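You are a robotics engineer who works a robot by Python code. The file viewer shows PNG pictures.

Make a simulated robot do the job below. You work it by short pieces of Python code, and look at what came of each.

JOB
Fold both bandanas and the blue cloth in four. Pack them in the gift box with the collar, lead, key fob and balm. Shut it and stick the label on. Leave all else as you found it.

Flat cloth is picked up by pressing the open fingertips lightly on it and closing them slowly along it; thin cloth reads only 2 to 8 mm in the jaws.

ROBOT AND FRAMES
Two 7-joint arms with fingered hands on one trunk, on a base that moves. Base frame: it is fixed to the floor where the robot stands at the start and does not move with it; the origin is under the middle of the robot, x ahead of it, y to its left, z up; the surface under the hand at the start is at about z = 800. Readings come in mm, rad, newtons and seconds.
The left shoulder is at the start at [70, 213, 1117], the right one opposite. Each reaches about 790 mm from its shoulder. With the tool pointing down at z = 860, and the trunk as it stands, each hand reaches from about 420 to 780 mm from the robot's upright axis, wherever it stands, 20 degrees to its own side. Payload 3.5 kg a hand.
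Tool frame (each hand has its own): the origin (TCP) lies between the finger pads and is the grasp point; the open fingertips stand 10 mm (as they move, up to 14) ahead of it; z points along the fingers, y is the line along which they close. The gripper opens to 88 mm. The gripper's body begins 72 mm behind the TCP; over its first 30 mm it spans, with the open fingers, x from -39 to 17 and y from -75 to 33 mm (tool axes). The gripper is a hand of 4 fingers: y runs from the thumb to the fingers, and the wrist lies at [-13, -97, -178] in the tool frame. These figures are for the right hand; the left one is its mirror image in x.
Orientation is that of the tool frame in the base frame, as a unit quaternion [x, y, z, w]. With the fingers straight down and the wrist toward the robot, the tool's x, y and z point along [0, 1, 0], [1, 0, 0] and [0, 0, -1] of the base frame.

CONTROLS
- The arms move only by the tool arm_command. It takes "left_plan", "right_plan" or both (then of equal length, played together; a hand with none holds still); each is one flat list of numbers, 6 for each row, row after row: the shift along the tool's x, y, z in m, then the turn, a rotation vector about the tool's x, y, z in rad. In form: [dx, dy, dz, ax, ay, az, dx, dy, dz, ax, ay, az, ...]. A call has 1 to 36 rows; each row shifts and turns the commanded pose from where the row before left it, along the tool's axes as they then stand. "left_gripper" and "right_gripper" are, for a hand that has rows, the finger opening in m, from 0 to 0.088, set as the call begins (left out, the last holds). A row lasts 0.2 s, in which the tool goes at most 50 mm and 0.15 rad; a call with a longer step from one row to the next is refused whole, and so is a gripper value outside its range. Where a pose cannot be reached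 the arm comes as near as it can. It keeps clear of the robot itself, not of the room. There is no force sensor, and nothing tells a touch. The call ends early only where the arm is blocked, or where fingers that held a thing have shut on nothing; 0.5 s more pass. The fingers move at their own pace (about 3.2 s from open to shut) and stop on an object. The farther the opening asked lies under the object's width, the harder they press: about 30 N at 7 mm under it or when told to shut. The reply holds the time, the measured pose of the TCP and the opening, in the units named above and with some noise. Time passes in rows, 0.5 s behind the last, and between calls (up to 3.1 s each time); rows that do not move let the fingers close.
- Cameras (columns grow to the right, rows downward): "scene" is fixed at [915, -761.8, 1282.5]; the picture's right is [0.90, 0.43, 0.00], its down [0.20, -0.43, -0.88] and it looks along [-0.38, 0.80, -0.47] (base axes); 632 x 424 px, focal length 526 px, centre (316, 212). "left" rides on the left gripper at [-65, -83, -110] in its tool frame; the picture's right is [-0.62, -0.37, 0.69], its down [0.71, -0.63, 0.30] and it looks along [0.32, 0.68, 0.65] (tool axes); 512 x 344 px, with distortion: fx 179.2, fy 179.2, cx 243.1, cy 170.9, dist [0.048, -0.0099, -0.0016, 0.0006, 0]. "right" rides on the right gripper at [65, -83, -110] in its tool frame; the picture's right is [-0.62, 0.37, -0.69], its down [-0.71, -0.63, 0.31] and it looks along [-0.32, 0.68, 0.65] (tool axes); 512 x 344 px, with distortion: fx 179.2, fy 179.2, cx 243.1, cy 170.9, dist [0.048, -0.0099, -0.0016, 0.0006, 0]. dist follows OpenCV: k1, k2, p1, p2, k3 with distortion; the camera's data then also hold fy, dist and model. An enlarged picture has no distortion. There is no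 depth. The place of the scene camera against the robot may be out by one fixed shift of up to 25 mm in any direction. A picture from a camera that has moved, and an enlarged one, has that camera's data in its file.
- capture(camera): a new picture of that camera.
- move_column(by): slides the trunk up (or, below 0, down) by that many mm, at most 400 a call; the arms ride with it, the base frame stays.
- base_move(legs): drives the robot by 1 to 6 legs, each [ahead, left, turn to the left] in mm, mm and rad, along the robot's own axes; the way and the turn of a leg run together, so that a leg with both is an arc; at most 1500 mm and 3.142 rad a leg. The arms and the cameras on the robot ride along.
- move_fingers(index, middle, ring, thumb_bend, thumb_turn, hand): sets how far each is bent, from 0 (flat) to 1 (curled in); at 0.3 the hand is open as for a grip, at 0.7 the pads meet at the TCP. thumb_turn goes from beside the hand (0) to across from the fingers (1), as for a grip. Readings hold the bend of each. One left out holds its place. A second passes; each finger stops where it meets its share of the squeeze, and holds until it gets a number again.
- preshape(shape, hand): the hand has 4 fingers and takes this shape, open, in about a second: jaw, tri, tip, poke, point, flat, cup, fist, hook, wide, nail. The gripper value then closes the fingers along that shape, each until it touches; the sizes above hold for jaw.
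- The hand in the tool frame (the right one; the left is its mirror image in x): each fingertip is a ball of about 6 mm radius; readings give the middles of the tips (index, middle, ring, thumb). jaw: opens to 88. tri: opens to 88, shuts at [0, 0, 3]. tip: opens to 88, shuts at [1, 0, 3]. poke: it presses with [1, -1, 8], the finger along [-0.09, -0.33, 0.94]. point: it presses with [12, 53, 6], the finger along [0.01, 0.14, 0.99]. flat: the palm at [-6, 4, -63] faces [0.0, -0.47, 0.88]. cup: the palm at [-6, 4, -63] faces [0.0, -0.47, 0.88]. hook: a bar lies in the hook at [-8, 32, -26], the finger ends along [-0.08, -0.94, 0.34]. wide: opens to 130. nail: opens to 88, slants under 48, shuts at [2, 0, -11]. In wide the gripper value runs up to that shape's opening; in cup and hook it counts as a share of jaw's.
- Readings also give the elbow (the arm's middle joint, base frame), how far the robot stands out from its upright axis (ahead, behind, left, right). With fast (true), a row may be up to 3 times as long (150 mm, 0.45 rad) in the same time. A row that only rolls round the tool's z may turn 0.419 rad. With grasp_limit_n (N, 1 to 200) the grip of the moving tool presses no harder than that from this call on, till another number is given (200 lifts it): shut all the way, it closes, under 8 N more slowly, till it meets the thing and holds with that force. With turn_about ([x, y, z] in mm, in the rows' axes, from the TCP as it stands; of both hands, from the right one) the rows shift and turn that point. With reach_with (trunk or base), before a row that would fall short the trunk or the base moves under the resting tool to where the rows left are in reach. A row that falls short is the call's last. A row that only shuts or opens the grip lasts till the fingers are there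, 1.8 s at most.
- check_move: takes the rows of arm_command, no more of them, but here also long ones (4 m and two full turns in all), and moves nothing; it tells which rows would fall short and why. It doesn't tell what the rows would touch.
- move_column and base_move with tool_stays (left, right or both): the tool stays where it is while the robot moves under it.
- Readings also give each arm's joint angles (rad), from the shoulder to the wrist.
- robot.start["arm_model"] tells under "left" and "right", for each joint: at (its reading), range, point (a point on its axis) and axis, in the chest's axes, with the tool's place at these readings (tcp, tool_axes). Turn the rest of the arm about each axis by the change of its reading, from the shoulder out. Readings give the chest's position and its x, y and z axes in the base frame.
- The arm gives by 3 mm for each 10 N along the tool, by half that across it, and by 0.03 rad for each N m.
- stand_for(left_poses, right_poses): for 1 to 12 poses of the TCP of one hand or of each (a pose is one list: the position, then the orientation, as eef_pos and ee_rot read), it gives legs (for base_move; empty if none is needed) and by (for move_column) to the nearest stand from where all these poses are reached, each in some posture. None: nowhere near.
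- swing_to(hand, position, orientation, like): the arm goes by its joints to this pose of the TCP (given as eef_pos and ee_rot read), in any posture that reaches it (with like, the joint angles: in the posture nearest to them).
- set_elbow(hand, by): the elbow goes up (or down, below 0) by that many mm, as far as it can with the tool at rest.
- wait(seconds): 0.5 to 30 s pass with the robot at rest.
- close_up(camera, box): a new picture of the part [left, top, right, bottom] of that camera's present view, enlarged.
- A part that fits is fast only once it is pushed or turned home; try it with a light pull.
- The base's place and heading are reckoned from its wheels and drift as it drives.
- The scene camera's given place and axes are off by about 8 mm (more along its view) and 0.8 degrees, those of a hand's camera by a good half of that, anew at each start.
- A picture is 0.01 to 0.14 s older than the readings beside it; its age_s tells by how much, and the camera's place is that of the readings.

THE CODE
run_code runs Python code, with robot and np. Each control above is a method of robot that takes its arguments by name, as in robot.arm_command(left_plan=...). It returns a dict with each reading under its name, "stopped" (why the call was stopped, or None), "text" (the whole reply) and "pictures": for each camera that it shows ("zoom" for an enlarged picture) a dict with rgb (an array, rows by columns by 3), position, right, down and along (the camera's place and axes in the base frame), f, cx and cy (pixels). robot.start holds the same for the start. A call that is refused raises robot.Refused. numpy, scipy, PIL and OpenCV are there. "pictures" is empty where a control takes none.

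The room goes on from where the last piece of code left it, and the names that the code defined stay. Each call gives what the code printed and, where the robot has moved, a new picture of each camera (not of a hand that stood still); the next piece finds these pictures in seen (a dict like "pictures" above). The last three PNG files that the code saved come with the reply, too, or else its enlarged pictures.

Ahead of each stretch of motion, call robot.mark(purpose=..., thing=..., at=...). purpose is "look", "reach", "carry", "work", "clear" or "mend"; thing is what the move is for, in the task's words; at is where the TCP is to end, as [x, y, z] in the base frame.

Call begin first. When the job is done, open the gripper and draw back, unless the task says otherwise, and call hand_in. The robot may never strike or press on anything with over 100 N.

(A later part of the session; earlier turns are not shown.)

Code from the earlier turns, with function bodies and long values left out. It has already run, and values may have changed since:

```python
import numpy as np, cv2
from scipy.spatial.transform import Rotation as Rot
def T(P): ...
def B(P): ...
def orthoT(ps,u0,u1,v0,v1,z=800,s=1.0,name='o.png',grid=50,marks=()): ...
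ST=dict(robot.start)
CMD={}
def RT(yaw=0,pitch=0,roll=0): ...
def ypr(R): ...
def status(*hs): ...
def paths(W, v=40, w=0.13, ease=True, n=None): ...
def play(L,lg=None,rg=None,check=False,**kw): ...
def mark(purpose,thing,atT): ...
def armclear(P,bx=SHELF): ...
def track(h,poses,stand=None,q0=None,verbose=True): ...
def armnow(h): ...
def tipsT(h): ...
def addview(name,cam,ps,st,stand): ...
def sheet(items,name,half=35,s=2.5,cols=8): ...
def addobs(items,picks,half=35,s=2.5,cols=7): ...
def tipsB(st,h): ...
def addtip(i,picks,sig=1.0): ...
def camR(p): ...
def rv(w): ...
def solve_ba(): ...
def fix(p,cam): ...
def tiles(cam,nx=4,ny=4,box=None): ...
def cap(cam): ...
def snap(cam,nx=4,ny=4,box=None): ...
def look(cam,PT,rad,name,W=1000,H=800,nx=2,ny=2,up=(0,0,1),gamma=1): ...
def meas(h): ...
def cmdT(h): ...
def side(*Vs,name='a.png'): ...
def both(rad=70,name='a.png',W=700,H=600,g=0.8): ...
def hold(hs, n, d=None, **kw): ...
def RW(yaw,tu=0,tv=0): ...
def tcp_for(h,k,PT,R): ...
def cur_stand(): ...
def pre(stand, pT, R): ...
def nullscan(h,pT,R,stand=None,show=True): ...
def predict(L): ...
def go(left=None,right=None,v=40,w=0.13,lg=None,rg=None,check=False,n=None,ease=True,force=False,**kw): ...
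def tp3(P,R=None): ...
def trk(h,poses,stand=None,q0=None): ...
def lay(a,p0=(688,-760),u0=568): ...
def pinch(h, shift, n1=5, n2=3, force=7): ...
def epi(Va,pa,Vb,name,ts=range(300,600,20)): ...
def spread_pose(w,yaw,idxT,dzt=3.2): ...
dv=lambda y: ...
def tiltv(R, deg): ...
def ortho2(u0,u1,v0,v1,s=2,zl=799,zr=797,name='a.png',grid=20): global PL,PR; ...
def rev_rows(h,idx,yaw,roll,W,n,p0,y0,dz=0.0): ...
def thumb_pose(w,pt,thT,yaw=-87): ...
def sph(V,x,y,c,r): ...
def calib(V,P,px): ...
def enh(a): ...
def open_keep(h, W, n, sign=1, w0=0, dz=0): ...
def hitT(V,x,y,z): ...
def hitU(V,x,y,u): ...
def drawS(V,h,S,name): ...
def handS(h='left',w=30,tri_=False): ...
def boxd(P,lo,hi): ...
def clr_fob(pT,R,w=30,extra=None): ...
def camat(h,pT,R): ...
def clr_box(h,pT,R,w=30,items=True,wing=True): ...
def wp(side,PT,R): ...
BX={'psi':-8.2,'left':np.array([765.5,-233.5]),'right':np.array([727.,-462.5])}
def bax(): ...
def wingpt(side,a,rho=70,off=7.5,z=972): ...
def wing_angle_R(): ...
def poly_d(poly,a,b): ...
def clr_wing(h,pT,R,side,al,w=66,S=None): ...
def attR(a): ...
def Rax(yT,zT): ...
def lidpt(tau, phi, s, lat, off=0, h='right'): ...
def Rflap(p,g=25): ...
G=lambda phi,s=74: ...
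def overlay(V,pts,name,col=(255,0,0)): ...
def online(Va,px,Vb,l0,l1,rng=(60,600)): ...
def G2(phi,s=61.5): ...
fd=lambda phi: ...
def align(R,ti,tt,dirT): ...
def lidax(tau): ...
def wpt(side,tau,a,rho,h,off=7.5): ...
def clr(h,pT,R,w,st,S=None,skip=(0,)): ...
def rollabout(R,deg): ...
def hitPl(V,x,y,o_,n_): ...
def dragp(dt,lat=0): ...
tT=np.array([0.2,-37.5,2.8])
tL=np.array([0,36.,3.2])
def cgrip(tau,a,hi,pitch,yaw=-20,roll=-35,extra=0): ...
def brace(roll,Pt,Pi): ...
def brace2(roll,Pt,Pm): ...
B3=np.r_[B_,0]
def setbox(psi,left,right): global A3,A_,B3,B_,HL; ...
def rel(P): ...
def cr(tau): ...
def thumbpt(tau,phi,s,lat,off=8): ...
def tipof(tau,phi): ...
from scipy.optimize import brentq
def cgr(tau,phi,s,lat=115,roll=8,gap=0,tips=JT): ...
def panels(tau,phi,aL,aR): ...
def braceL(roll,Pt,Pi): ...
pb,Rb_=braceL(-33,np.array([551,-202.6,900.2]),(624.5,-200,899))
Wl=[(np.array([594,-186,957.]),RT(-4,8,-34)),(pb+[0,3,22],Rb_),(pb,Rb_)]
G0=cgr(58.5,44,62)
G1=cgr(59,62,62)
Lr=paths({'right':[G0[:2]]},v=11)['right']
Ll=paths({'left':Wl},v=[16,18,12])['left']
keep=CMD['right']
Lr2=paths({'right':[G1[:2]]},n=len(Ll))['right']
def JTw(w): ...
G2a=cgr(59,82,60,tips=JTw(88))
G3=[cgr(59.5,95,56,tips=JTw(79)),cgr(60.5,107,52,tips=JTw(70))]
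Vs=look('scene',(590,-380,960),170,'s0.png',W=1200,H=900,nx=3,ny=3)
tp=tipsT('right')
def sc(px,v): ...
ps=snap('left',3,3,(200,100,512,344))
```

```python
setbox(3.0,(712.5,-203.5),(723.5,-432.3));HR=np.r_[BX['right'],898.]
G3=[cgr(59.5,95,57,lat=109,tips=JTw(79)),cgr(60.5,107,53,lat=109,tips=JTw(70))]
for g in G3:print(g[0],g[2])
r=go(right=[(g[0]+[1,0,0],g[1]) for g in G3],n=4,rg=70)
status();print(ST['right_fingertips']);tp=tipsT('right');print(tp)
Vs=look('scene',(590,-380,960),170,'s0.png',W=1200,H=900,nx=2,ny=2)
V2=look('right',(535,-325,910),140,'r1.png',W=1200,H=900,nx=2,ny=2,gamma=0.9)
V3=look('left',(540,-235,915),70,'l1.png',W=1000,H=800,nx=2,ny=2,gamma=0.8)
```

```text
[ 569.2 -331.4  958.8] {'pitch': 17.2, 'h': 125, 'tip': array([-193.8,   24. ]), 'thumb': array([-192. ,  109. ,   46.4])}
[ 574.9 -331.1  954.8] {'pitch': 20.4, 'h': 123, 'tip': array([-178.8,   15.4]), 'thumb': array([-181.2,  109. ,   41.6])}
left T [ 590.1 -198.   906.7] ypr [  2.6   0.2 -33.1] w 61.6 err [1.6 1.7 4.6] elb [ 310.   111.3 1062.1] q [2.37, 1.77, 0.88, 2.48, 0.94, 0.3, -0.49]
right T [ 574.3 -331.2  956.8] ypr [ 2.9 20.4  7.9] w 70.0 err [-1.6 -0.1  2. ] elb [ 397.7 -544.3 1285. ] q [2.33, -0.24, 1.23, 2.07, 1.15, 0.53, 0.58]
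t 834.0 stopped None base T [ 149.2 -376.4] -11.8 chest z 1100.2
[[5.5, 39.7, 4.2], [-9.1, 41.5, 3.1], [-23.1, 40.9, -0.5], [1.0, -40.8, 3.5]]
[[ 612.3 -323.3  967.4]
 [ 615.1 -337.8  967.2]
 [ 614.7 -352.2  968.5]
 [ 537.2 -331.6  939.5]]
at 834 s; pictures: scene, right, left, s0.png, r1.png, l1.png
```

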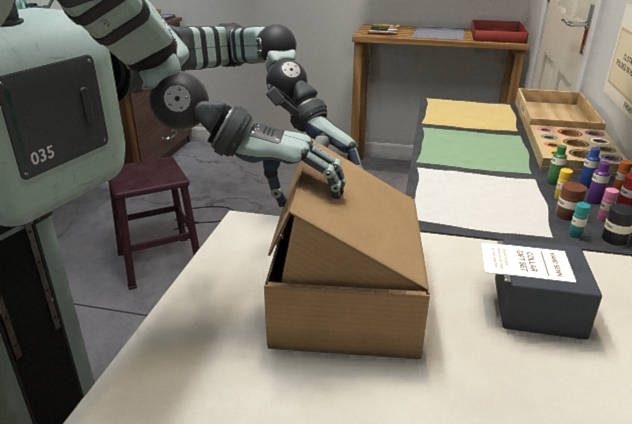

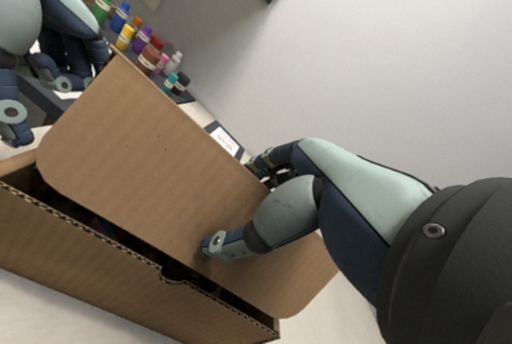

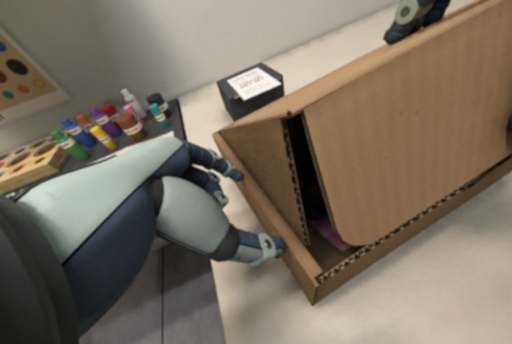

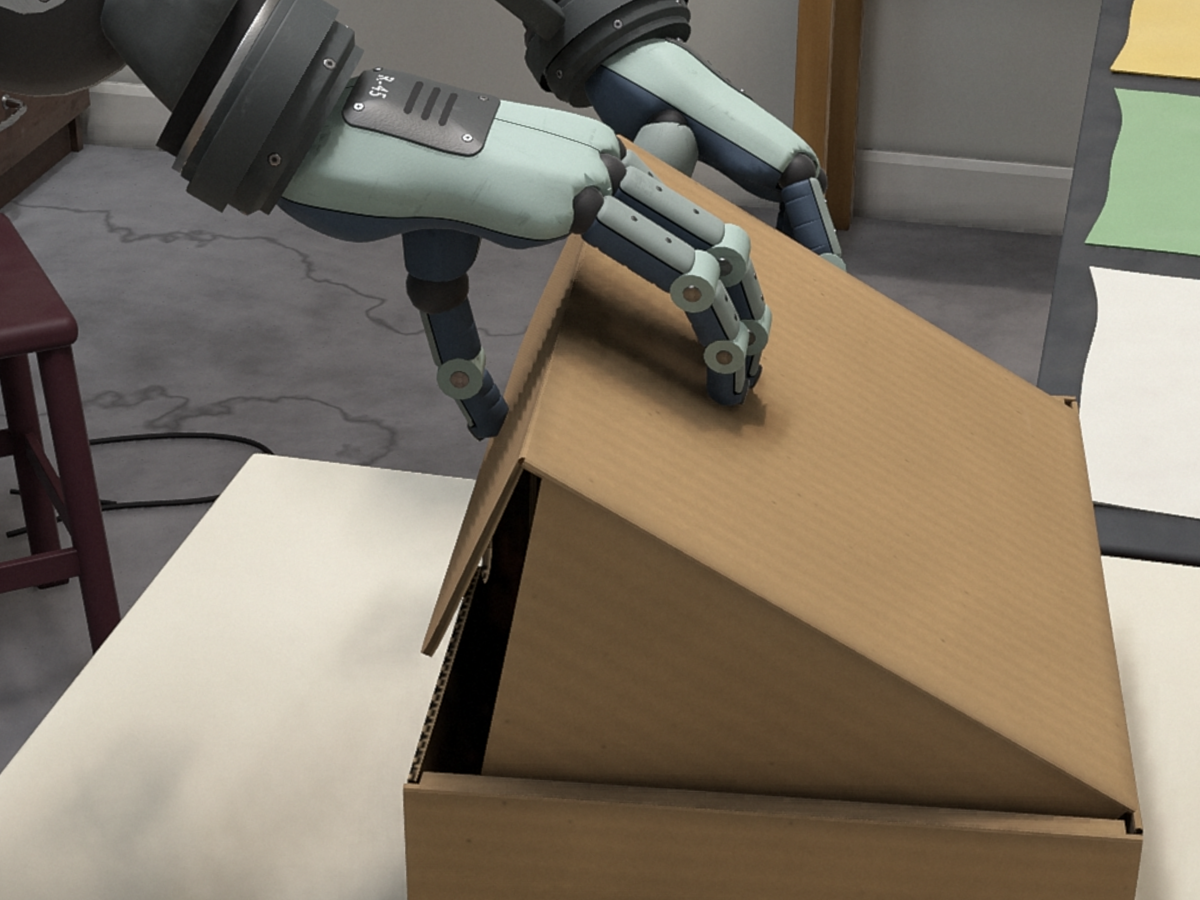

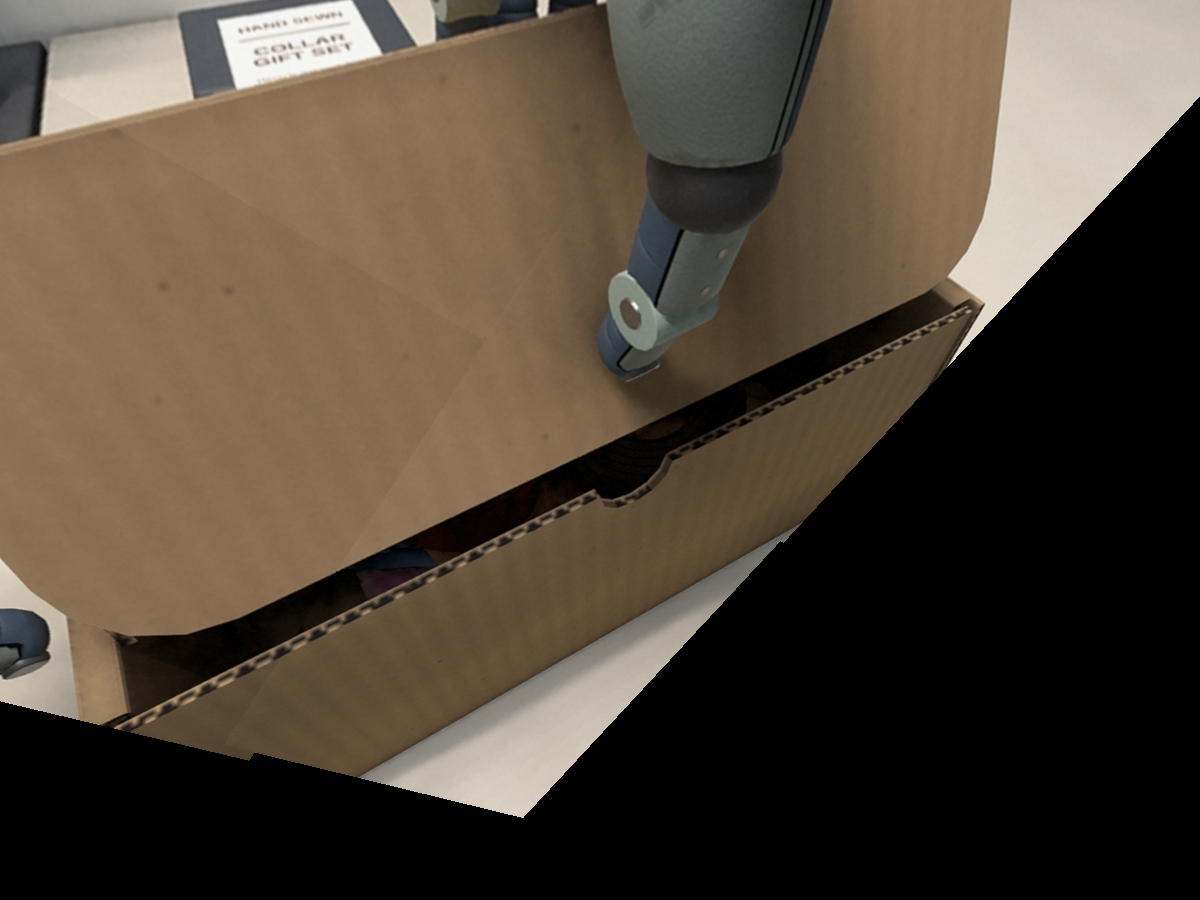

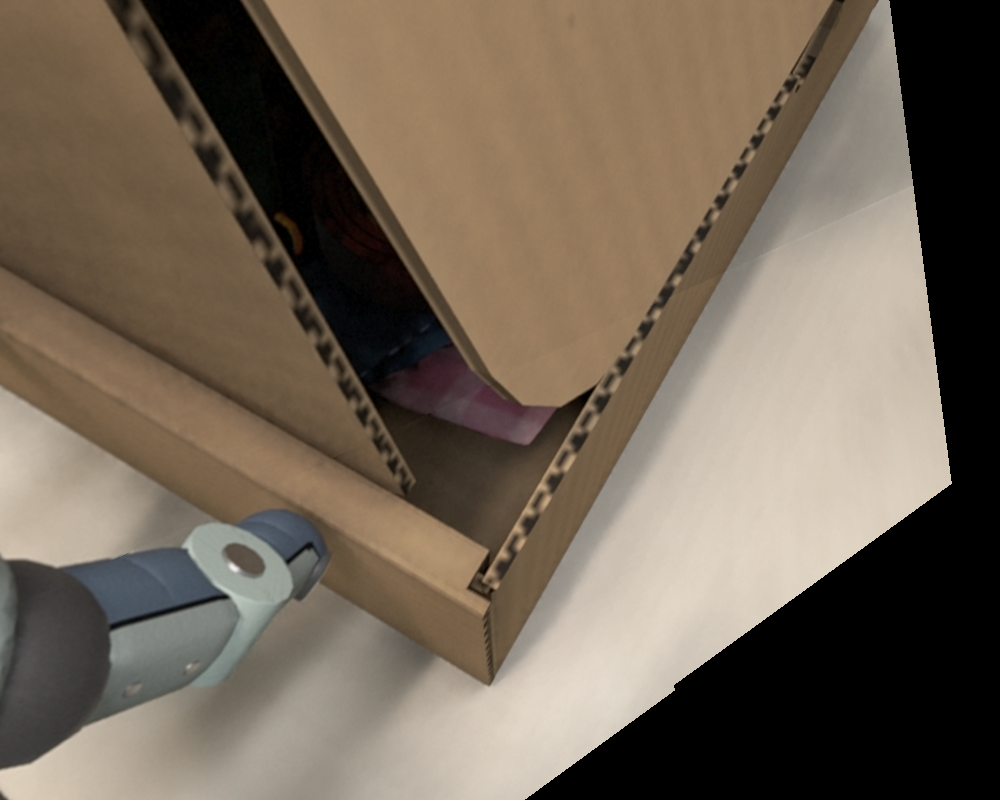

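```python
a,b=hitT(V2,125,724,898),hitT(V2,968,307,898);print('front wall L,R (right cam)',a.round(1),b.round(1),np.degrees(np.arctan2(b[0]-a[0],a[1]-b[1])).round(1))
print('notch',hitT(V2,597,493,898).round(1),hitT(V2,670,460,898).round(1))
print('scene: corner R',sc((523,462),-453),'hinge R',sc((1135,813),-432),'tip R',sc((428,652),-440),'front wall R',sc((413,780),-466))
print('thumb',sc((487,417),tp[3][1]),tp[3],'ring',sc((727,387),tp[2][1]),tp[2])
print(tipsT('left'))
ps=snap('left',2,2,(200,100,512,344))
orthoT(ps,500,740,-330,-160,900,4,'l2.png',20)
```

```text
front wall L,R (right cam) [ 519.2 -215.4  898. ] [ 547.  -450.4  898. ] 6.7
notch [ 531.3 -322.6  898. ] [ 532.9 -343.3  898. ]
scene: corner R [ 587.8 -453.   994.1] hinge R [ 747.1 -432.   898.5] tip R [ 556.5 -440.   924.8] front wall R [ 559.5 -466.   901.1]
thumb [ 542.4 -331.6  940.6] [ 537.2 -331.6  939.5] ring [ 621.  -352.2  970.1] [ 614.7 -352.2  968.5]
[[ 626.2 -197.5  904. ]
 [ 585.4 -170.3  936.4]
 [ 582.7 -155.3  934.6]
 [ 553.8 -201.2  904.5]]
at 834 s; pictures: l2.png
```

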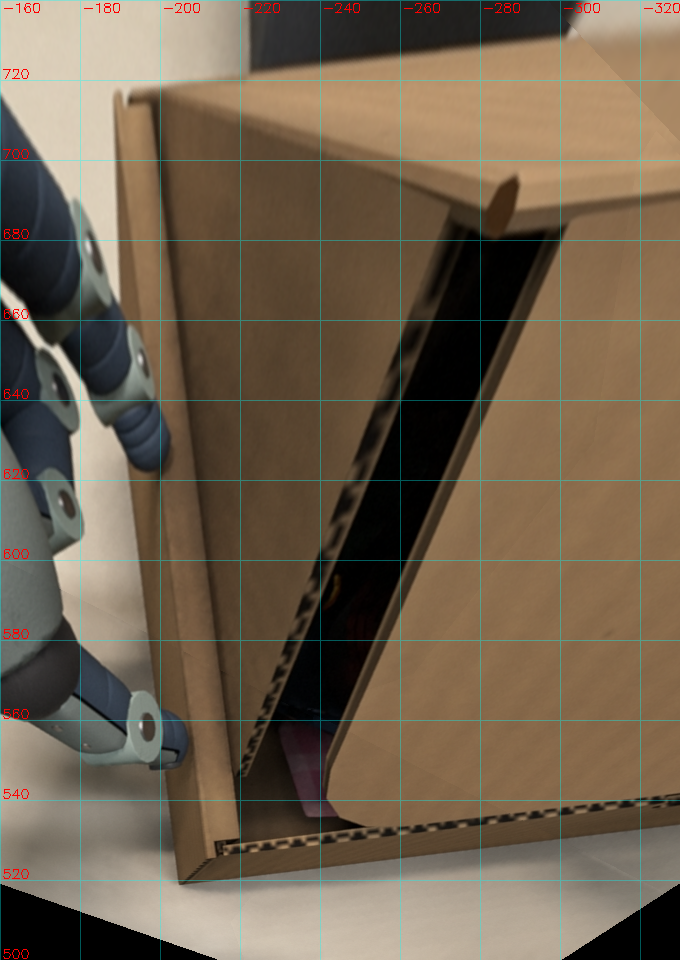

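```python
W=[braceL(-33,np.array([551,-203.5,905.]),(624.5,-200,899)),braceL(-33,np.array([551.5,-212.3,905.]),(624.5,-200.3,899)),braceL(-33,np.array([551.5,-212.6,897.5]),(624.5,-201.5,896))]
mark('mend','gift box (hold it by its left wall)',W[-1][0])
r=go(left=W,n=5)
status();print(tipsT('left'));tp=tipsT('right');print(tp)
Vs=look('scene',(590,-380,960),170,'s0.png',W=1200,H=900,nx=2,ny=2)
ps=snap('left',2,2,(200,100,512,344))
orthoT(ps,500,740,-330,-160,900,4,'l2.png',20)
```

```text
left {'shelf': 657} ik miss 7
Traceback (most recent call last):
  File "code397", line 3, in <module>
    r=go(left=W,n=5)
  File "code82", line 23, in go
    if (bad or worst>4) and not check and not force: raise RuntimeError('not moved: clearance or reach '+h)
                                                     ^^^^^^^^^^^^^^^^^^^^^^^^^^^^^^^^^^^^^^^^^^^^^^^^^^^^^^
RuntimeError: not moved: clearance or reach left
at 834 s; pictures: none, as the robot has not moved
```

```python
for ro in (-37,-40,-43):
    W=[braceL(-33+(ro+33)*.4,np.array([551,-203.5,905.]),(624.5,-200,899)),braceL(ro,np.array([551.5,-212.3,905.]),(624.5,-200.3,899)),braceL(ro,np.array([551.5,-212.6,897.5]),(624.5,-201.5,896))]
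    trk('left',W);go(left=W,n=5,check=True)
```

```text
l [ 588. -200.  904.] [  3.  -4. -35.] OK q 2.37 1.70 0.87 2.43 0.94 0.23 -0.41 elb [ 321.  113. 1074.] j5 [ 469.  -52. 1103.] {'shelf': 657} cam [ 515. -195. 1038.]
   l [ 588. -205.  904.] [ 10.  -4. -37.] NO 3/3 q 2.56 1.73 0.68 2.47 0.97 0.34 -0.28 elb [ 323.  111. 1064.] j5 [ 462.  -60. 1099.] {'shelf': 657} cam [ 514. -203. 1038.]
   l [ 588. -205.  899.] [  9.  -1. -37.] NO 6/6 q 2.93 1.99 0.45 2.47 1.19 0.40 -0.41 elb [318.  92. 988.] j5 [ 458.  -54. 1083.] {'shelf': 657} cam [ 506. -204. 1028.]
left {'shelf': 657} ik miss 4
5 rows: every row is in reach
   l [ 588. -200.  904.] [  3.  -4. -36.] OK q 2.36 1.72 0.86 2.43 0.93 0.22 -0.42 elb [ 317.  113. 1069.] j5 [ 468.  -49. 1100.] {'shelf': 657} cam [ 515. -192. 1038.]
   l [ 588. -204.  904.] [ 10.  -4. -40.] NO 2/2 q 2.44 1.78 0.77 2.47 0.91 0.33 -0.33 elb [ 309.  113. 1055.] j5 [ 457.  -51. 1089.] {'shelf': 657} cam [ 513. -197. 1037.]
   l [ 588. -205.  899.] [  9.  -1. -40.] NO 4/4 q 2.93 2.11 0.52 2.47 1.25 0.38 -0.46 elb [307.  79. 957.] j5 [ 452.  -46. 1073.] {'shelf': 657} cam [ 505. -197. 1027.]
left {'shelf': 657} ik miss 2
5 rows: every row is in reach
   l [ 588. -200.  904.] [  3.  -5. -37.] OK q 2.36 1.74 0.86 2.42 0.91 0.21 -0.44 elb [ 312.  114. 1065.] j5 [ 466.  -45. 1096.] {'shelf': 657} cam [ 515. -190. 1038.]
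   l [ 588. -204.  904.] [ 10.  -5. -43.] OK q 2.35 1.82 0.83 2.47 0.85 0.31 -0.37 elb [ 296.  114. 1048.] j5 [ 451.  -44. 1080.] {'shelf': 657} cam [ 512. -190. 1035.]
   l [ 588. -205.  899.] [  9.  -1. -43.] NO 1/1 q 2.89 2.19 0.57 2.47 1.25 0.36 -0.51 elb [295.  72. 941.] j5 [ 445.  -39. 1064.] {'shelf': 657} cam [ 504. -191. 1025.]
left {'shelf': 657} ik miss 0
5 rows: every row is in reach
at 834 s; pictures: scene
```

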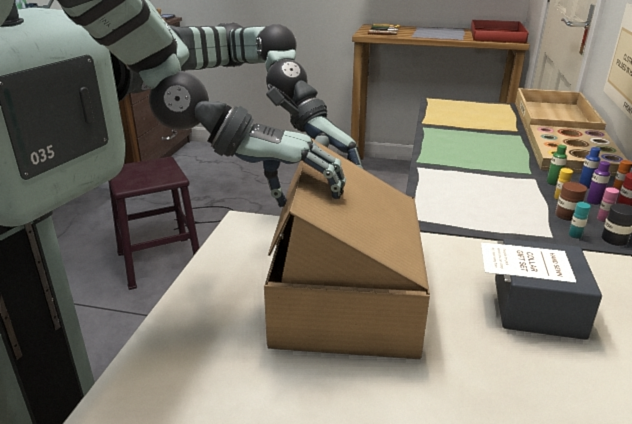

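```python
ro=-40
W=[braceL(-36,np.array([551,-203.5,905.]),(624.5,-200.3,899)),braceL(ro,np.array([551.5,-212.3,905.]),(624.5,-201,899)),braceL(ro,np.array([551.5,-213,897.5]),(624.5,-202.3,896))]
mark('mend','gift box (hold it by its left wall)',W[-1][0])
r=go(left=W,n=5,force=True)
status();print(tipsT('left'));tp=tipsT('right');print(tp)
Vs=look('scene',(590,-380,960),170,'s0.png',W=1200,H=900,nx=2,ny=2)
ps=snap('left',2,2,(200,100,512,344))
orthoT(ps,500,740,-330,-160,900,4,'l2.png',20)
```

```text
left T [ 591.1 -200.7  906.4] ypr [  8.7  -1.  -40.2] w 61.2 err [2.7 5.  7.3] elb [ 293.5  110.5 1046. ] q [2.35, 1.84, 0.85, 2.5, 0.86, 0.35, -0.43]
right T [ 574.5 -330.7  955.7] ypr [ 2.9 20.4  7.8] w 69.6 err [-1.4  0.4  0.9] elb [ 397.7 -544.3 1285. ] q [2.33, -0.24, 1.23, 2.07, 1.15, 0.54, 0.58]
t 835.5 stopped None base T [ 149.2 -376.2] -11.7 chest z 1100.1
[[ 625.7 -195.9  902.3]
 [ 583.5 -170.2  932.5]
 [ 579.3 -155.9  928.8]
 [ 554.1 -210.7  906.7]]
[[ 612.6 -322.7  966.3]
 [ 615.3 -337.2  966.1]
 [ 614.9 -351.6  967.5]
 [ 537.8 -333.2  938.7]]
at 836 s; pictures: scene, left, s0.png, l2.png
```

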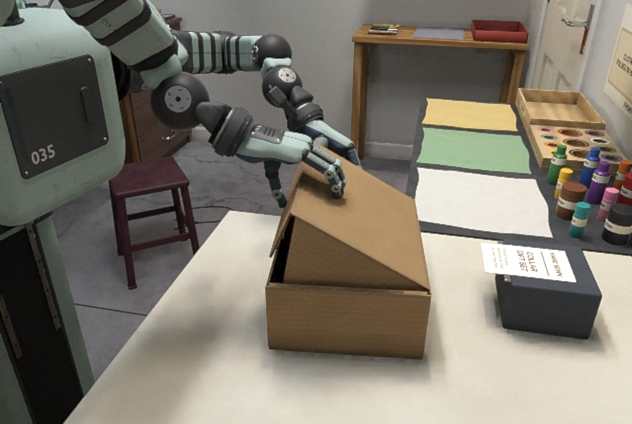

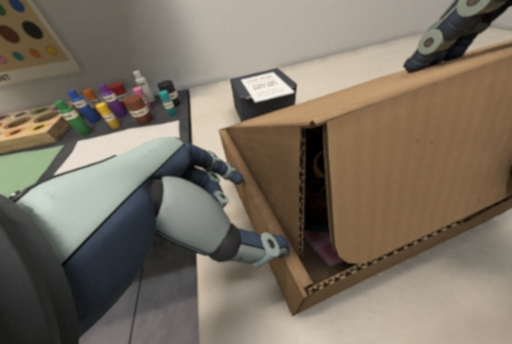

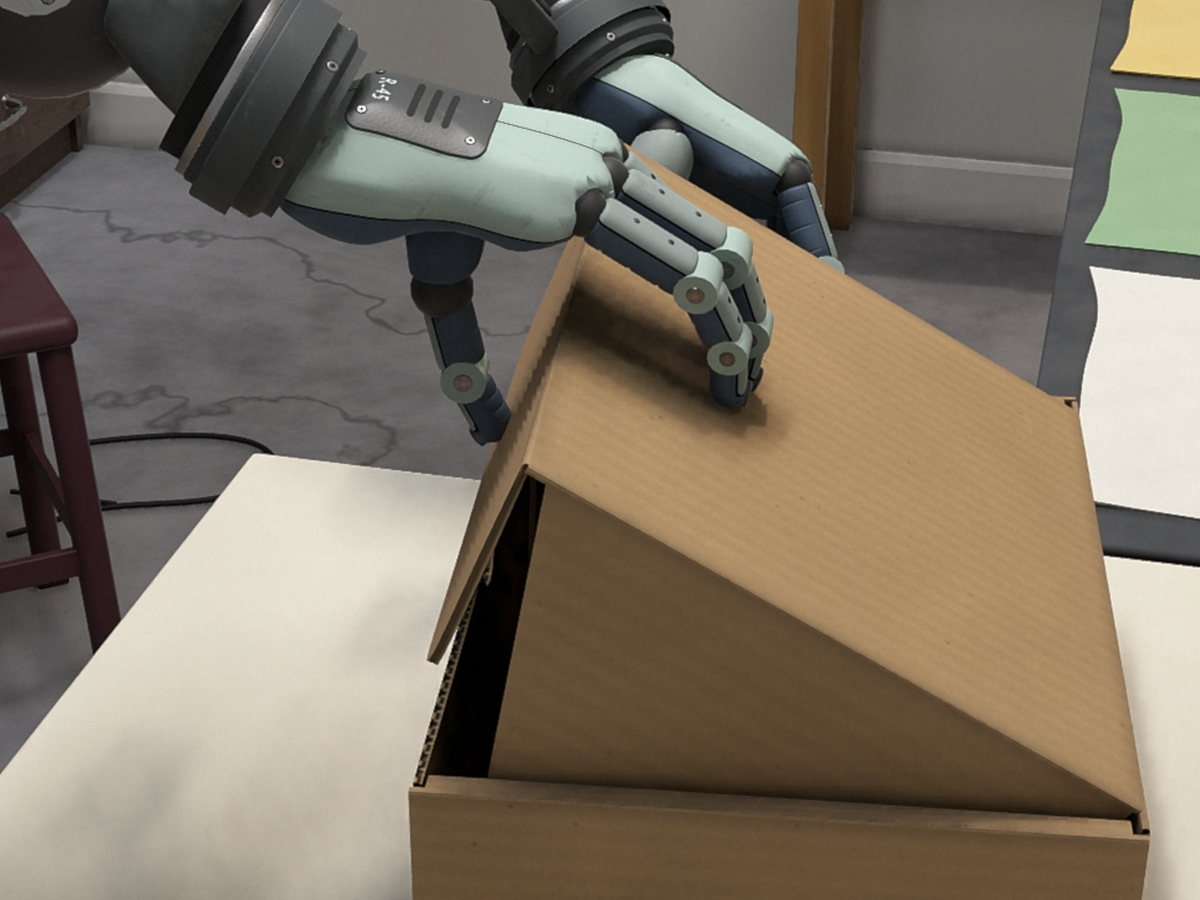

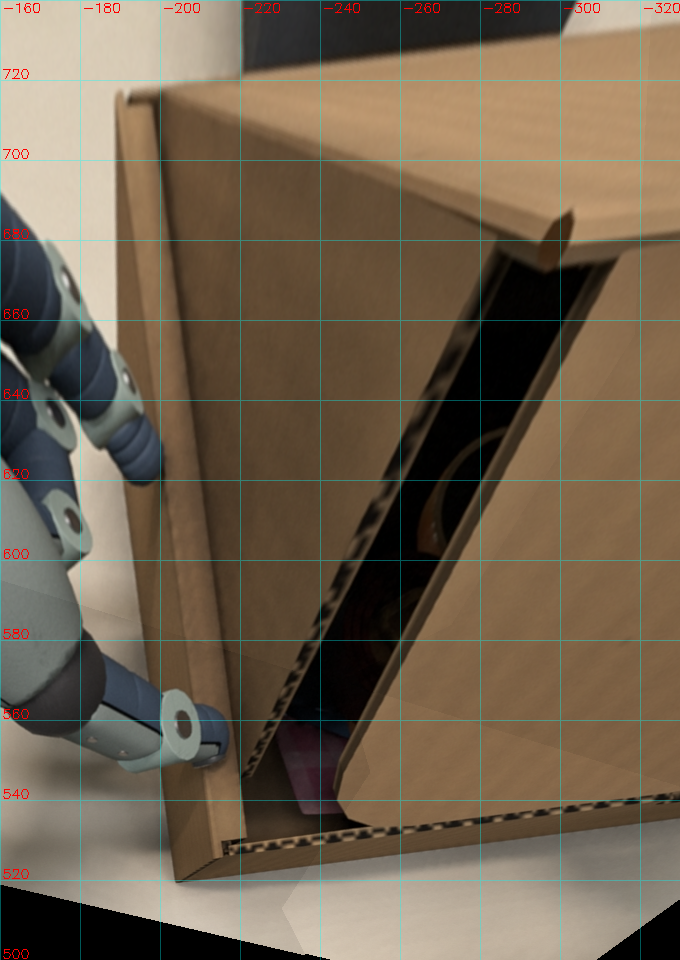

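```python
p0,R0=T(CMD['right'][0]),CMD['right'][1]
Pm=p0+T(R0@JTw(70)[1]);R1=RT(3,23.6,8);p1=tcp_for('right',JTw(58)[1],Pm+[0,0,0.5],R1)
print(p0+T(R0@JTw(70)[3]),p1+T(R1@JTw(58)[3]))
mark('work','gift box front flap',p1)
L=paths({'right':[(p1,R1)]},n=2,ease=False)['right']
r=play({'right':L+L[-1:]},rg=58)
status();print(ST['right_fingertips']);tp=tipsT('right');print(tp)
Vs=look('scene',(590,-380,960),170,'s0.png',W=1200,H=900,nx=2,ny=2)
V3=look('left',(540,-250,910),70,'l1.png',W=1000,H=800,nx=2,ny=2,gamma=0.8)
V2=look('right',(540,-330,905),140,'r1.png',W=1200,H=900,nx=2,ny=2,gamma=0.9)
```

```text
[ 537.9 -332.9  939.6] [ 550.4 -332.3  940.6]
STOPPED stopped in row 3 (left hand): the held thing left the tool; the commanded pose is now the measured one
left T [ 592.  -201.1  906.7] ypr [  9.1  -1.3 -40.2] w 61.2 err [3.6 4.6 7.6] elb [ 293.3  109.8 1045. ] q [2.35, 1.84, 0.86, 2.5, 0.87, 0.35, -0.41]
right T [ 581.4 -330.7  956.7] ypr [ 2.9 23.6  8. ] w 62.4 err [0. 0. 0.] elb [ 396.7 -535.9 1283. ] q [2.33, -0.27, 1.21, 2.08, 1.16, 0.6, 0.62]
t 837.1 stopped stopped in row 3 (left hand): the held thing left the tool; the commanded pose is now the measured one base T [ 149.2 -376.4] -11.8 chest z 1099.7
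[[5.3, 37.4, 4.3], [-9.2, 40.3, 3.5], [-22.8, 38.7, -0.5], [0.2, -36.3, 2.7]]
[[ 616.7 -323.1  968.4]
 [ 620.6 -337.4  968.5]
 [ 619.  -351.5  969.7]
 [ 549.2 -331.8  939.8]]
at 837 s; pictures: scene, right, s0.png, l1.png, r1.png
```

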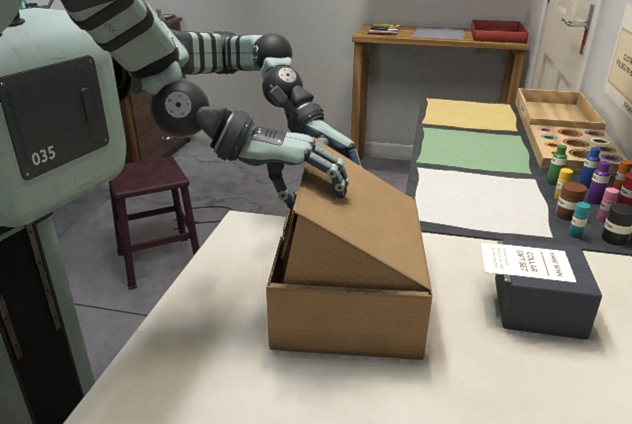

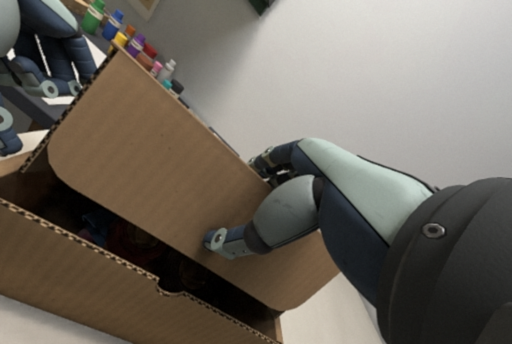

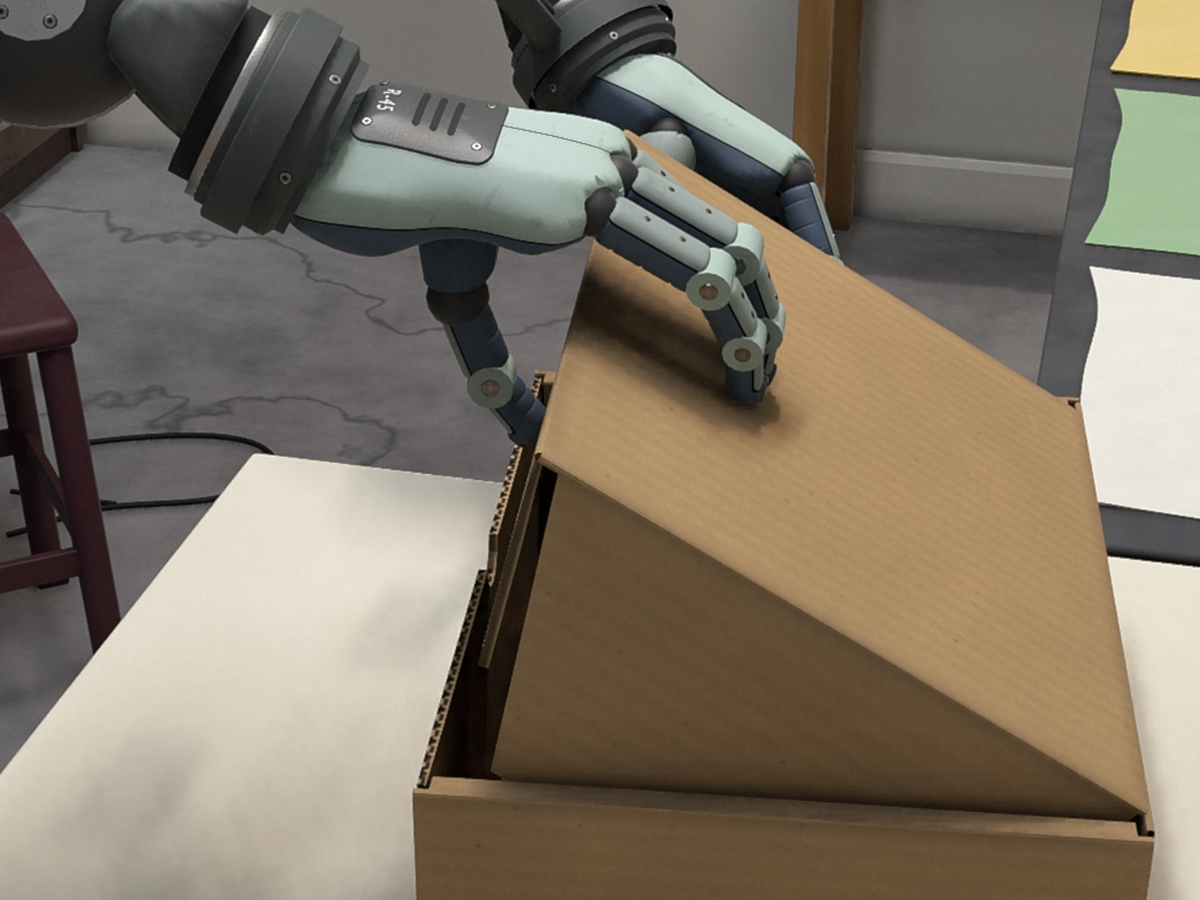

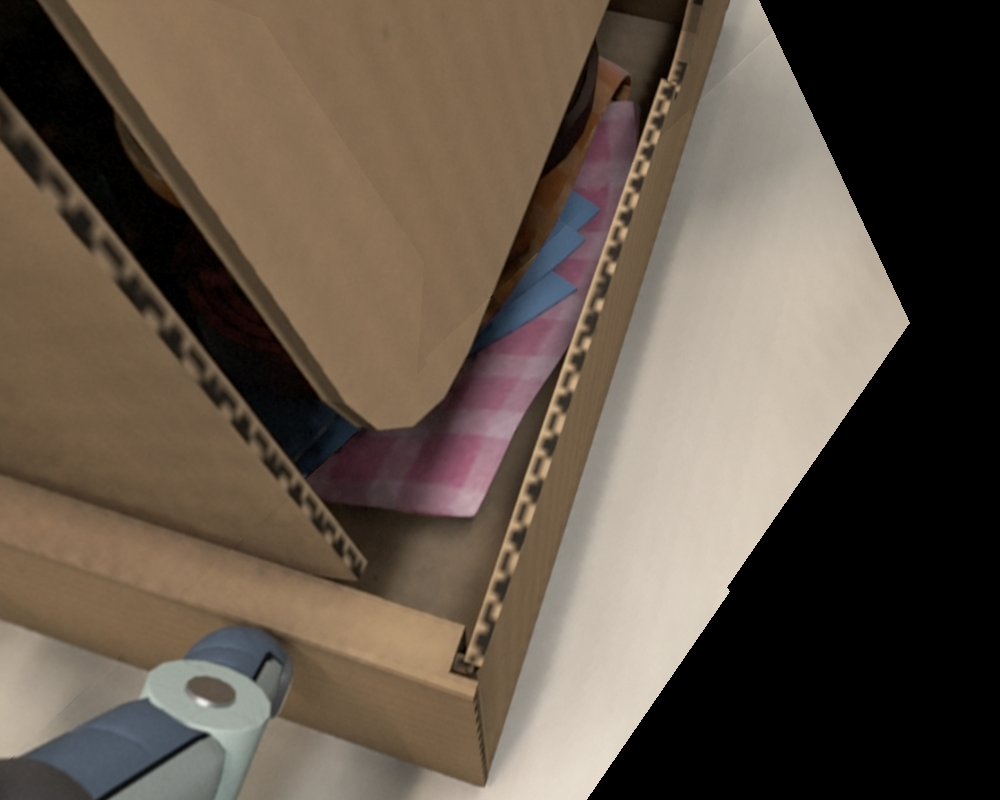

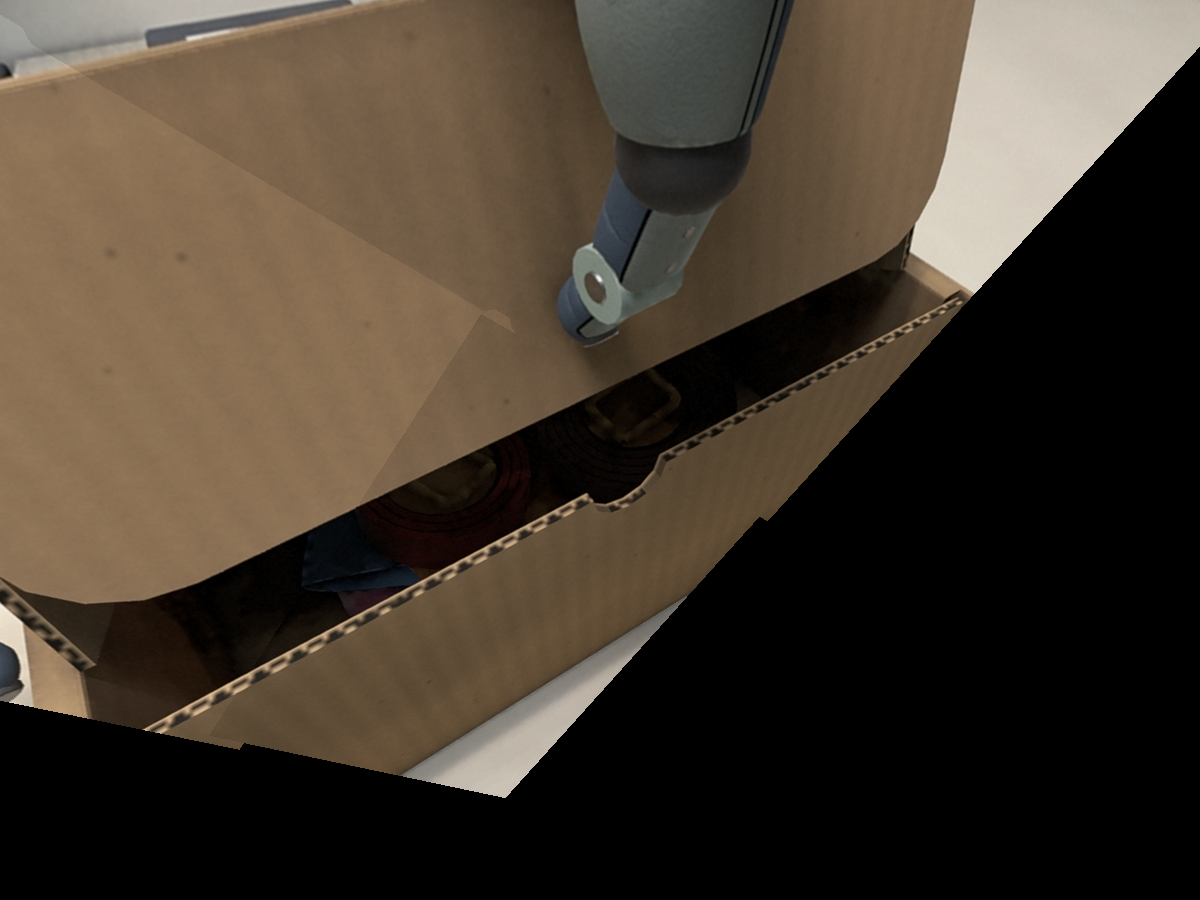

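```python
print(r['text'])
print('scene: corner R',sc((541,459),-455),'hinge R',sc((1146,815),-430),'tip R',sc((484,664),-440),'front wall R',sc((424,785),-467))
a,b=hitT(V2,150,729,898),hitT(V2,957,298,898);print(a,b,np.degrees(np.arctan2(b[0]-a[0],a[1]-b[1])).round(1),'notch',hitT(V2,588,497,898).round(1),hitT(V2,662,460,898).round(1))
print(tipsT('left'))
ps=snap('left',2,2,(200,100,512,344))
orthoT(ps,500,740,-330,-160,900,4,'l2.png',20)
```

```text
t: 837.1
left_eef_pos: [620.4, -63.8, 906.1]
left_ee_rot: [0.521, 0.781, -0.201, 0.279]
left_gripper_width: 61.2
left_shape: tip
left_bend: [0.43, 0.93, 0.95, 0.41, 1.0]
left_fingertips: [[-0.9, 36.0, 3.8], [7.1, -3.3, -40.1], [20.8, -5.3, -46.8], [5.5, -35.2, 3.0]]
left_joint angles: [2.349, 1.843, 0.859, 2.501, 0.874, 0.349, -0.41]
left_elbow: [261.1, 173.0, 1045.0]
right_eef_pos: [642.9, -190.4, 956.9]
right_ee_rot: [0.577, 0.788, 0.204, 0.068]
right_gripper_width: 62.4
right_shape: jaw
right_bend: [0.42, 0.39, 0.4, 0.43, 0.99]
right_fingertips: [[5.3, 37.4, 4.3], [-9.2, 40.3, 3.5], [-22.8, 38.7, -0.5], [0.2, -36.3, 2.7]]
right_joint angles: [2.33, -0.272, 1.208, 2.075, 1.164, 0.599, 0.621]
right_elbow: [507.1, -432.9, 1283.0]
right joints allow a turn about the tool's z of: [0.0, -2.793]
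trunk travel left (down, up): [-663.0, 177.0]
robot x, y, heading: [230.0, -333.2, 0.021]
stands out: [480.0, 260.0, 580.0, 280.0]
chest position: [228.9, -328.1, 1099.7]
chest axes: [[0.9999, 0.0162, -0.0011], [-0.0162, 0.9999, -0.0018], [0.0011, 0.0018, 1.0]]
stopped in row 3 (left hand): the held thing left the tool; the commanded pose is now the measured one
scene: corner R [ 593.1 -455.   996.7] hinge R [ 750.1 -430.   896.9] tip R [ 572.2 -440.   923.3] front wall R [ 562.9 -467.   900.8]
[ 521.8 -227.4  898. ] [ 550.1 -451.4  898. ] 7.2 notch [ 533.5 -323.8  898. ] [ 535.5 -344.6  898. ]
[[ 628.  -198.6  903.6]
 [ 584.4 -170.6  932.9]
 [ 580.  -156.4  929.2]
 [ 556.8 -204.5  901.7]]
at 837 s; pictures: l2.png
```

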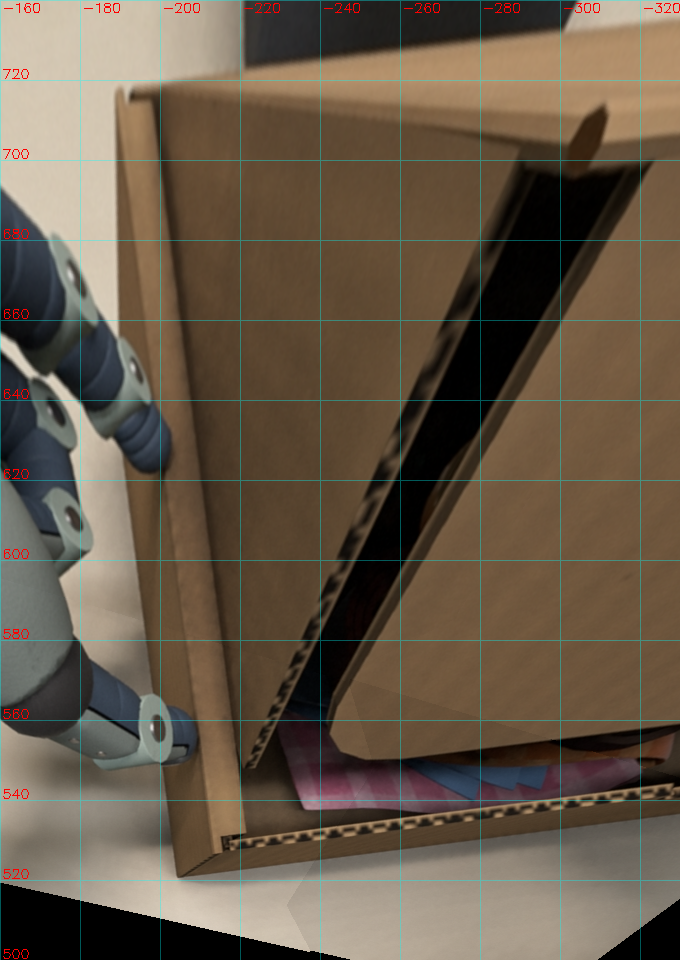

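```python
setbox(7.2,(713.,-200.5),(742.,-427.5));HR=np.r_[BX['right'],898.]
p0,R0=T(CMD['right'][0]),CMD['right'][1];tv=np.array(ST['right_fingertips'])
def hingerot(P,R,deg):
    Q=Rot.from_rotvec(-B3*np.radians(deg)).as_matrix();QB=Rot.from_rotvec(-B(B3)*np.radians(deg)).as_matrix()
    return HR+Q@(P-HR),QB@R
W=[]
for dg,back,fw in [(6,2,1),(12.5,5.5,4)]:
    Pm,R=hingerot(p0+T(R0@tv[1]),R0,dg);el,ni=lidax(58+dg)
    R=Rot.from_rotvec(B(B3)*np.radians(back)).as_matrix()@R
    p=tcp_for('right',tv[1],Pm+fw*el+0.7*ni,R);W.append((p,R));print(p,ypr(R),'thumb',rel(p+T(R@tv[3])),'mid',rel(p+T(R@tv[1])))
trk('right',W)
mark('work','gift box front flap (tuck it in)',W[-1][0])
r=go(right=W,v=9)
status();print(ST['right_fingertips']);tp=tipsT('right');print(tp)
Vs=look('scene',(610,-380,930),170,'s0.png',W=1200,H=900,nx=2,ny=2)
V3=look('left',(560,-250,910),90,'l1.png',W=1000,H=800,nx=2,ny=2,gamma=0.8)
V2=look('right',(540,-330,905),140,'r1.png',W=1200,H=900,nx=2,ny=2,gamma=0.9)
```

```text
[ 574.4 -331.6  942.1] [ 2.7 27.6  8.4] thumb [-185.1  119.2   24.9] mid [-117.1  104.7   58.5]
[ 566.5 -332.6  927.5] [ 2.6 30.6  8.7] thumb [-192.   119.2    8.8] mid [-125.8  104.7   45.8]
   r [ 574. -332.  942.] [ 3. 28.  8.] OK q 2.30 -0.36 1.17 2.12 1.28 0.71 0.80 elb [ 399. -508. 1270.] j5 [ 372. -355. 1109.] {'shelf': 241} cam [ 444. -290. 1009.]
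   r [ 567. -333.  928.] [ 3. 31.  9.] NO 10/10 q 2.17 -0.36 1.17 2.13 1.43 0.83 0.87 elb [ 418. -512. 1242.] j5 [ 369. -356. 1090.] {'shelf': 241} cam [ 433. -291.  987.]
right {'shelf': 241} ik miss 6
Traceback (most recent call last):
  File "code402", line 13, in <module>
    r=go(right=W,v=9)
  File "code82", line 23, in go
    if (bad or worst>4) and not check and not force: raise RuntimeError('not moved: clearance or reach '+h)
                                                     ^^^^^^^^^^^^^^^^^^^^^^^^^^^^^^^^^^^^^^^^^^^^^^^^^^^^^^
RuntimeError: not moved: clearance or reach right
at 837 s; pictures: none, as the robot has not moved
```

```python
print('now thumb',rel(p0+T(R0@tv[3])),'mid',rel(p0+T(R0@tv[1])))
def cgr2(tau,phi,s,roll,lat=119,yaw=3,gap=0):
    Pt=thumbpt(tau,phi,s,lat);el,ni=lidax(tau)
    def f(p):
        R=RT(yaw,p,roll);P=Pt+T((tv[:3]-tv[3])@R.T);return (-(P-HR)@ni).min()-7.5-gap
    p=brentq(f,-30,60);R=RT(yaw,p,roll)
    return tcp_for('right',tv[3],Pt,R),R,dict(pitch=round(p,1),h=round(float((Pt+T(R@(tv[1]-tv[3]))-HR)@el)),tip=tipof(tau,phi),thumb=rel(Pt))
el,ni=lidax(58);print('finger offsets now',-(p0+T(tv[:3]@R0.T)-HR)@ni)
print(cgr2(58,108.5,60,8)[::2],p0)
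W=[]
for a in [(64,108,54,10),(68,106.5,50,12),(72,103.5,46,13)]:
    p,R,info=cgr2(*a);W.append((p,R));print(a,p,info)
trk('right',W);go(right=W,v=9,check=True)
```

```text
now thumb [-179.3  119.2   41.8] mid [-109.1  104.7   70.5]
finger offsets now [0.8 1.9 1.2]
(array([ 577.7, -331. ,  962.4]), {'pitch': 33.7, 'h': 142, 'tip': array([-175.9,   22.7]), 'thumb': array([-179.5,  119. ,   42.1])}) [ 581.4 -330.7  956.7]
(64, 108, 54, 10) [ 575.8 -331.4  948. ] {'pitch': 30.7, 'h': 134, 'tip': array([-178. ,    4.3]), 'thumb': array([-182.6,  119. ,   29.2])}
(68, 106.5, 50, 12) [ 573.3 -331.8  939.3] {'pitch': 30.4, 'h': 131, 'tip': array([-179.9,   -8. ]), 'thumb': array([-185.2,  119. ,   20.7])}
(72, 103.5, 46, 13) [ 570.1 -332.3  930.8] {'pitch': 30.3, 'h': 131, 'tip': array([-183. ,  -20.3]), 'thumb': array([-188.5,  119. ,   12.2])}
   r [ 576. -331.  948.] [ 3. 31. 10.] OK q 2.26 -0.36 1.17 2.13 1.35 0.80 0.86 elb [ 405. -509. 1262.] j5 [ 368. -357. 1103.] {'shelf': 241} cam [ 441. -294. 1008.]
   r [ 573. -332.  939.] [ 3. 30. 12.] OK q 2.24 -0.36 1.14 2.15 1.34 0.85 0.89 elb [ 409. -511. 1257.] j5 [ 370. -363. 1095.] {'shelf': 241} cam [ 439. -298. 1002.]
   r [ 570. -332.  931.] [ 3. 30. 13.] OK q 2.19 -0.36 1.13 2.16 1.37 0.89 0.92 elb [ 416. -512. 1246.] j5 [ 369. -364. 1086.] {'shelf': 241} cam [ 435. -301.  994.]
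right {'shelf': 241} ik miss 0
5 rows: every row is in reach
at 837 s; pictures: scene
```

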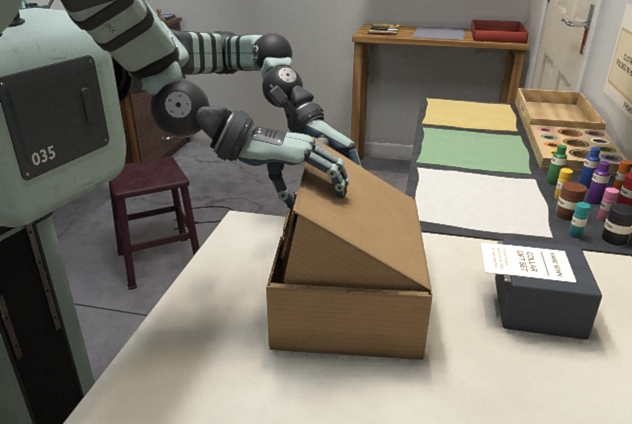

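```python
print(cgr2(58,108.5,60,8,gap=-6.6)[::2],p0)
W=[]
for a in [(63.5,108,55,9),(67.5,106.5,51,11),(71,104,47,12)]:
    p,R,info=cgr2(*a,gap=-6.6);W.append((p,R));print(a,p,info)
trk('right',W)
mark('work','gift box front flap (tuck it in)',W[-1][0])
r=go(right=W,v=8)
status();print(ST['right_fingertips']);tp=tipsT('right');print(tp)
Vs=look('scene',(610,-380,930),170,'s0.png',W=1200,H=900,nx=2,ny=2)
V3=look('left',(560,-250,910),90,'l1.png',W=1000,H=800,nx=2,ny=2,gamma=0.8)
V2=look('right',(540,-330,905),140,'r1.png',W=1200,H=900,nx=2,ny=2,gamma=0.9)
```

```text
(array([ 581.2, -330.8,  957. ]), {'pitch': 23.5, 'h': 130, 'tip': array([-175.9,   22.7]), 'thumb': array([-179.5,  119. ,   42.1])}) [ 581.4 -330.7  956.7]
(63.5, 108, 55, 9) [ 578.4 -331.2  944.4] {'pitch': 23.1, 'h': 126, 'tip': array([-178. ,    5.8]), 'thumb': array([-182.5,  119. ,   29.8])}
(67.5, 106.5, 51, 11) [ 575.7 -331.7  936. ] {'pitch': 23.2, 'h': 125, 'tip': array([-180. ,   -6.4]), 'thumb': array([-185.1,  119. ,   21.3])}
(71, 104, 47, 12) [ 573.  -332.1  929.1] {'pitch': 23.1, 'h': 125, 'tip': array([-182.7,  -17.1]), 'thumb': array([-187.9,  119. ,   14.4])}
   r [ 578. -331.  944.] [ 3. 23.  9.] OK q 2.30 -0.27 1.18 2.09 1.15 0.64 0.64 elb [ 401. -533. 1277.] j5 [ 389. -367. 1128.] {'shelf': 241} cam [ 453. -291. 1021.]
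   r [ 576. -332.  936.] [ 3. 23. 11.] OK q 2.27 -0.27 1.16 2.12 1.13 0.70 0.66 elb [ 406. -536. 1271.] j5 [ 389. -373. 1119.] {'shelf': 241} cam [ 450. -295. 1014.]
   r [ 573. -332.  929.] [ 3. 23. 12.] OK q 2.26 -0.27 1.14 2.13 1.12 0.73 0.68 elb [ 409. -535. 1267.] j5 [ 389. -375. 1113.] {'shelf': 241} cam [ 447. -298. 1008.]
left T [ 590.8 -201.   906.6] ypr [  9.   -1.4 -40.2] w 61.2 err [2.5 4.8 7.5] elb [ 292.2  110.1 1045. ] q [2.35, 1.85, 0.86, 2.5, 0.87, 0.35, -0.42]
right T [ 572.  -332.3  929.7] ypr [ 3.  23.5 11.9] w 57.6 err [-1.  -0.3  0.6] elb [ 408.3 -534.6 1267.9] q [2.27, -0.29, 1.14, 2.13, 1.13, 0.73, 0.69]
t 838.6 stopped None base T [ 149.1 -376.3] -11.7 chest z 1100.0
[[4.0, 34.4, 2.6], [-9.0, 38.1, 2.8], [-22.7, 36.5, 0.6], [-0.3, -34.5, 2.1]]
[[ 603.9 -326.2  941.9]
 [ 609.1 -338.6  940.7]
 [ 608.6 -352.5  939.4]
 [ 541.2 -333.8  914. ]]
at 839 s; pictures: scene, right, s0.png, l1.png, r1.png
```

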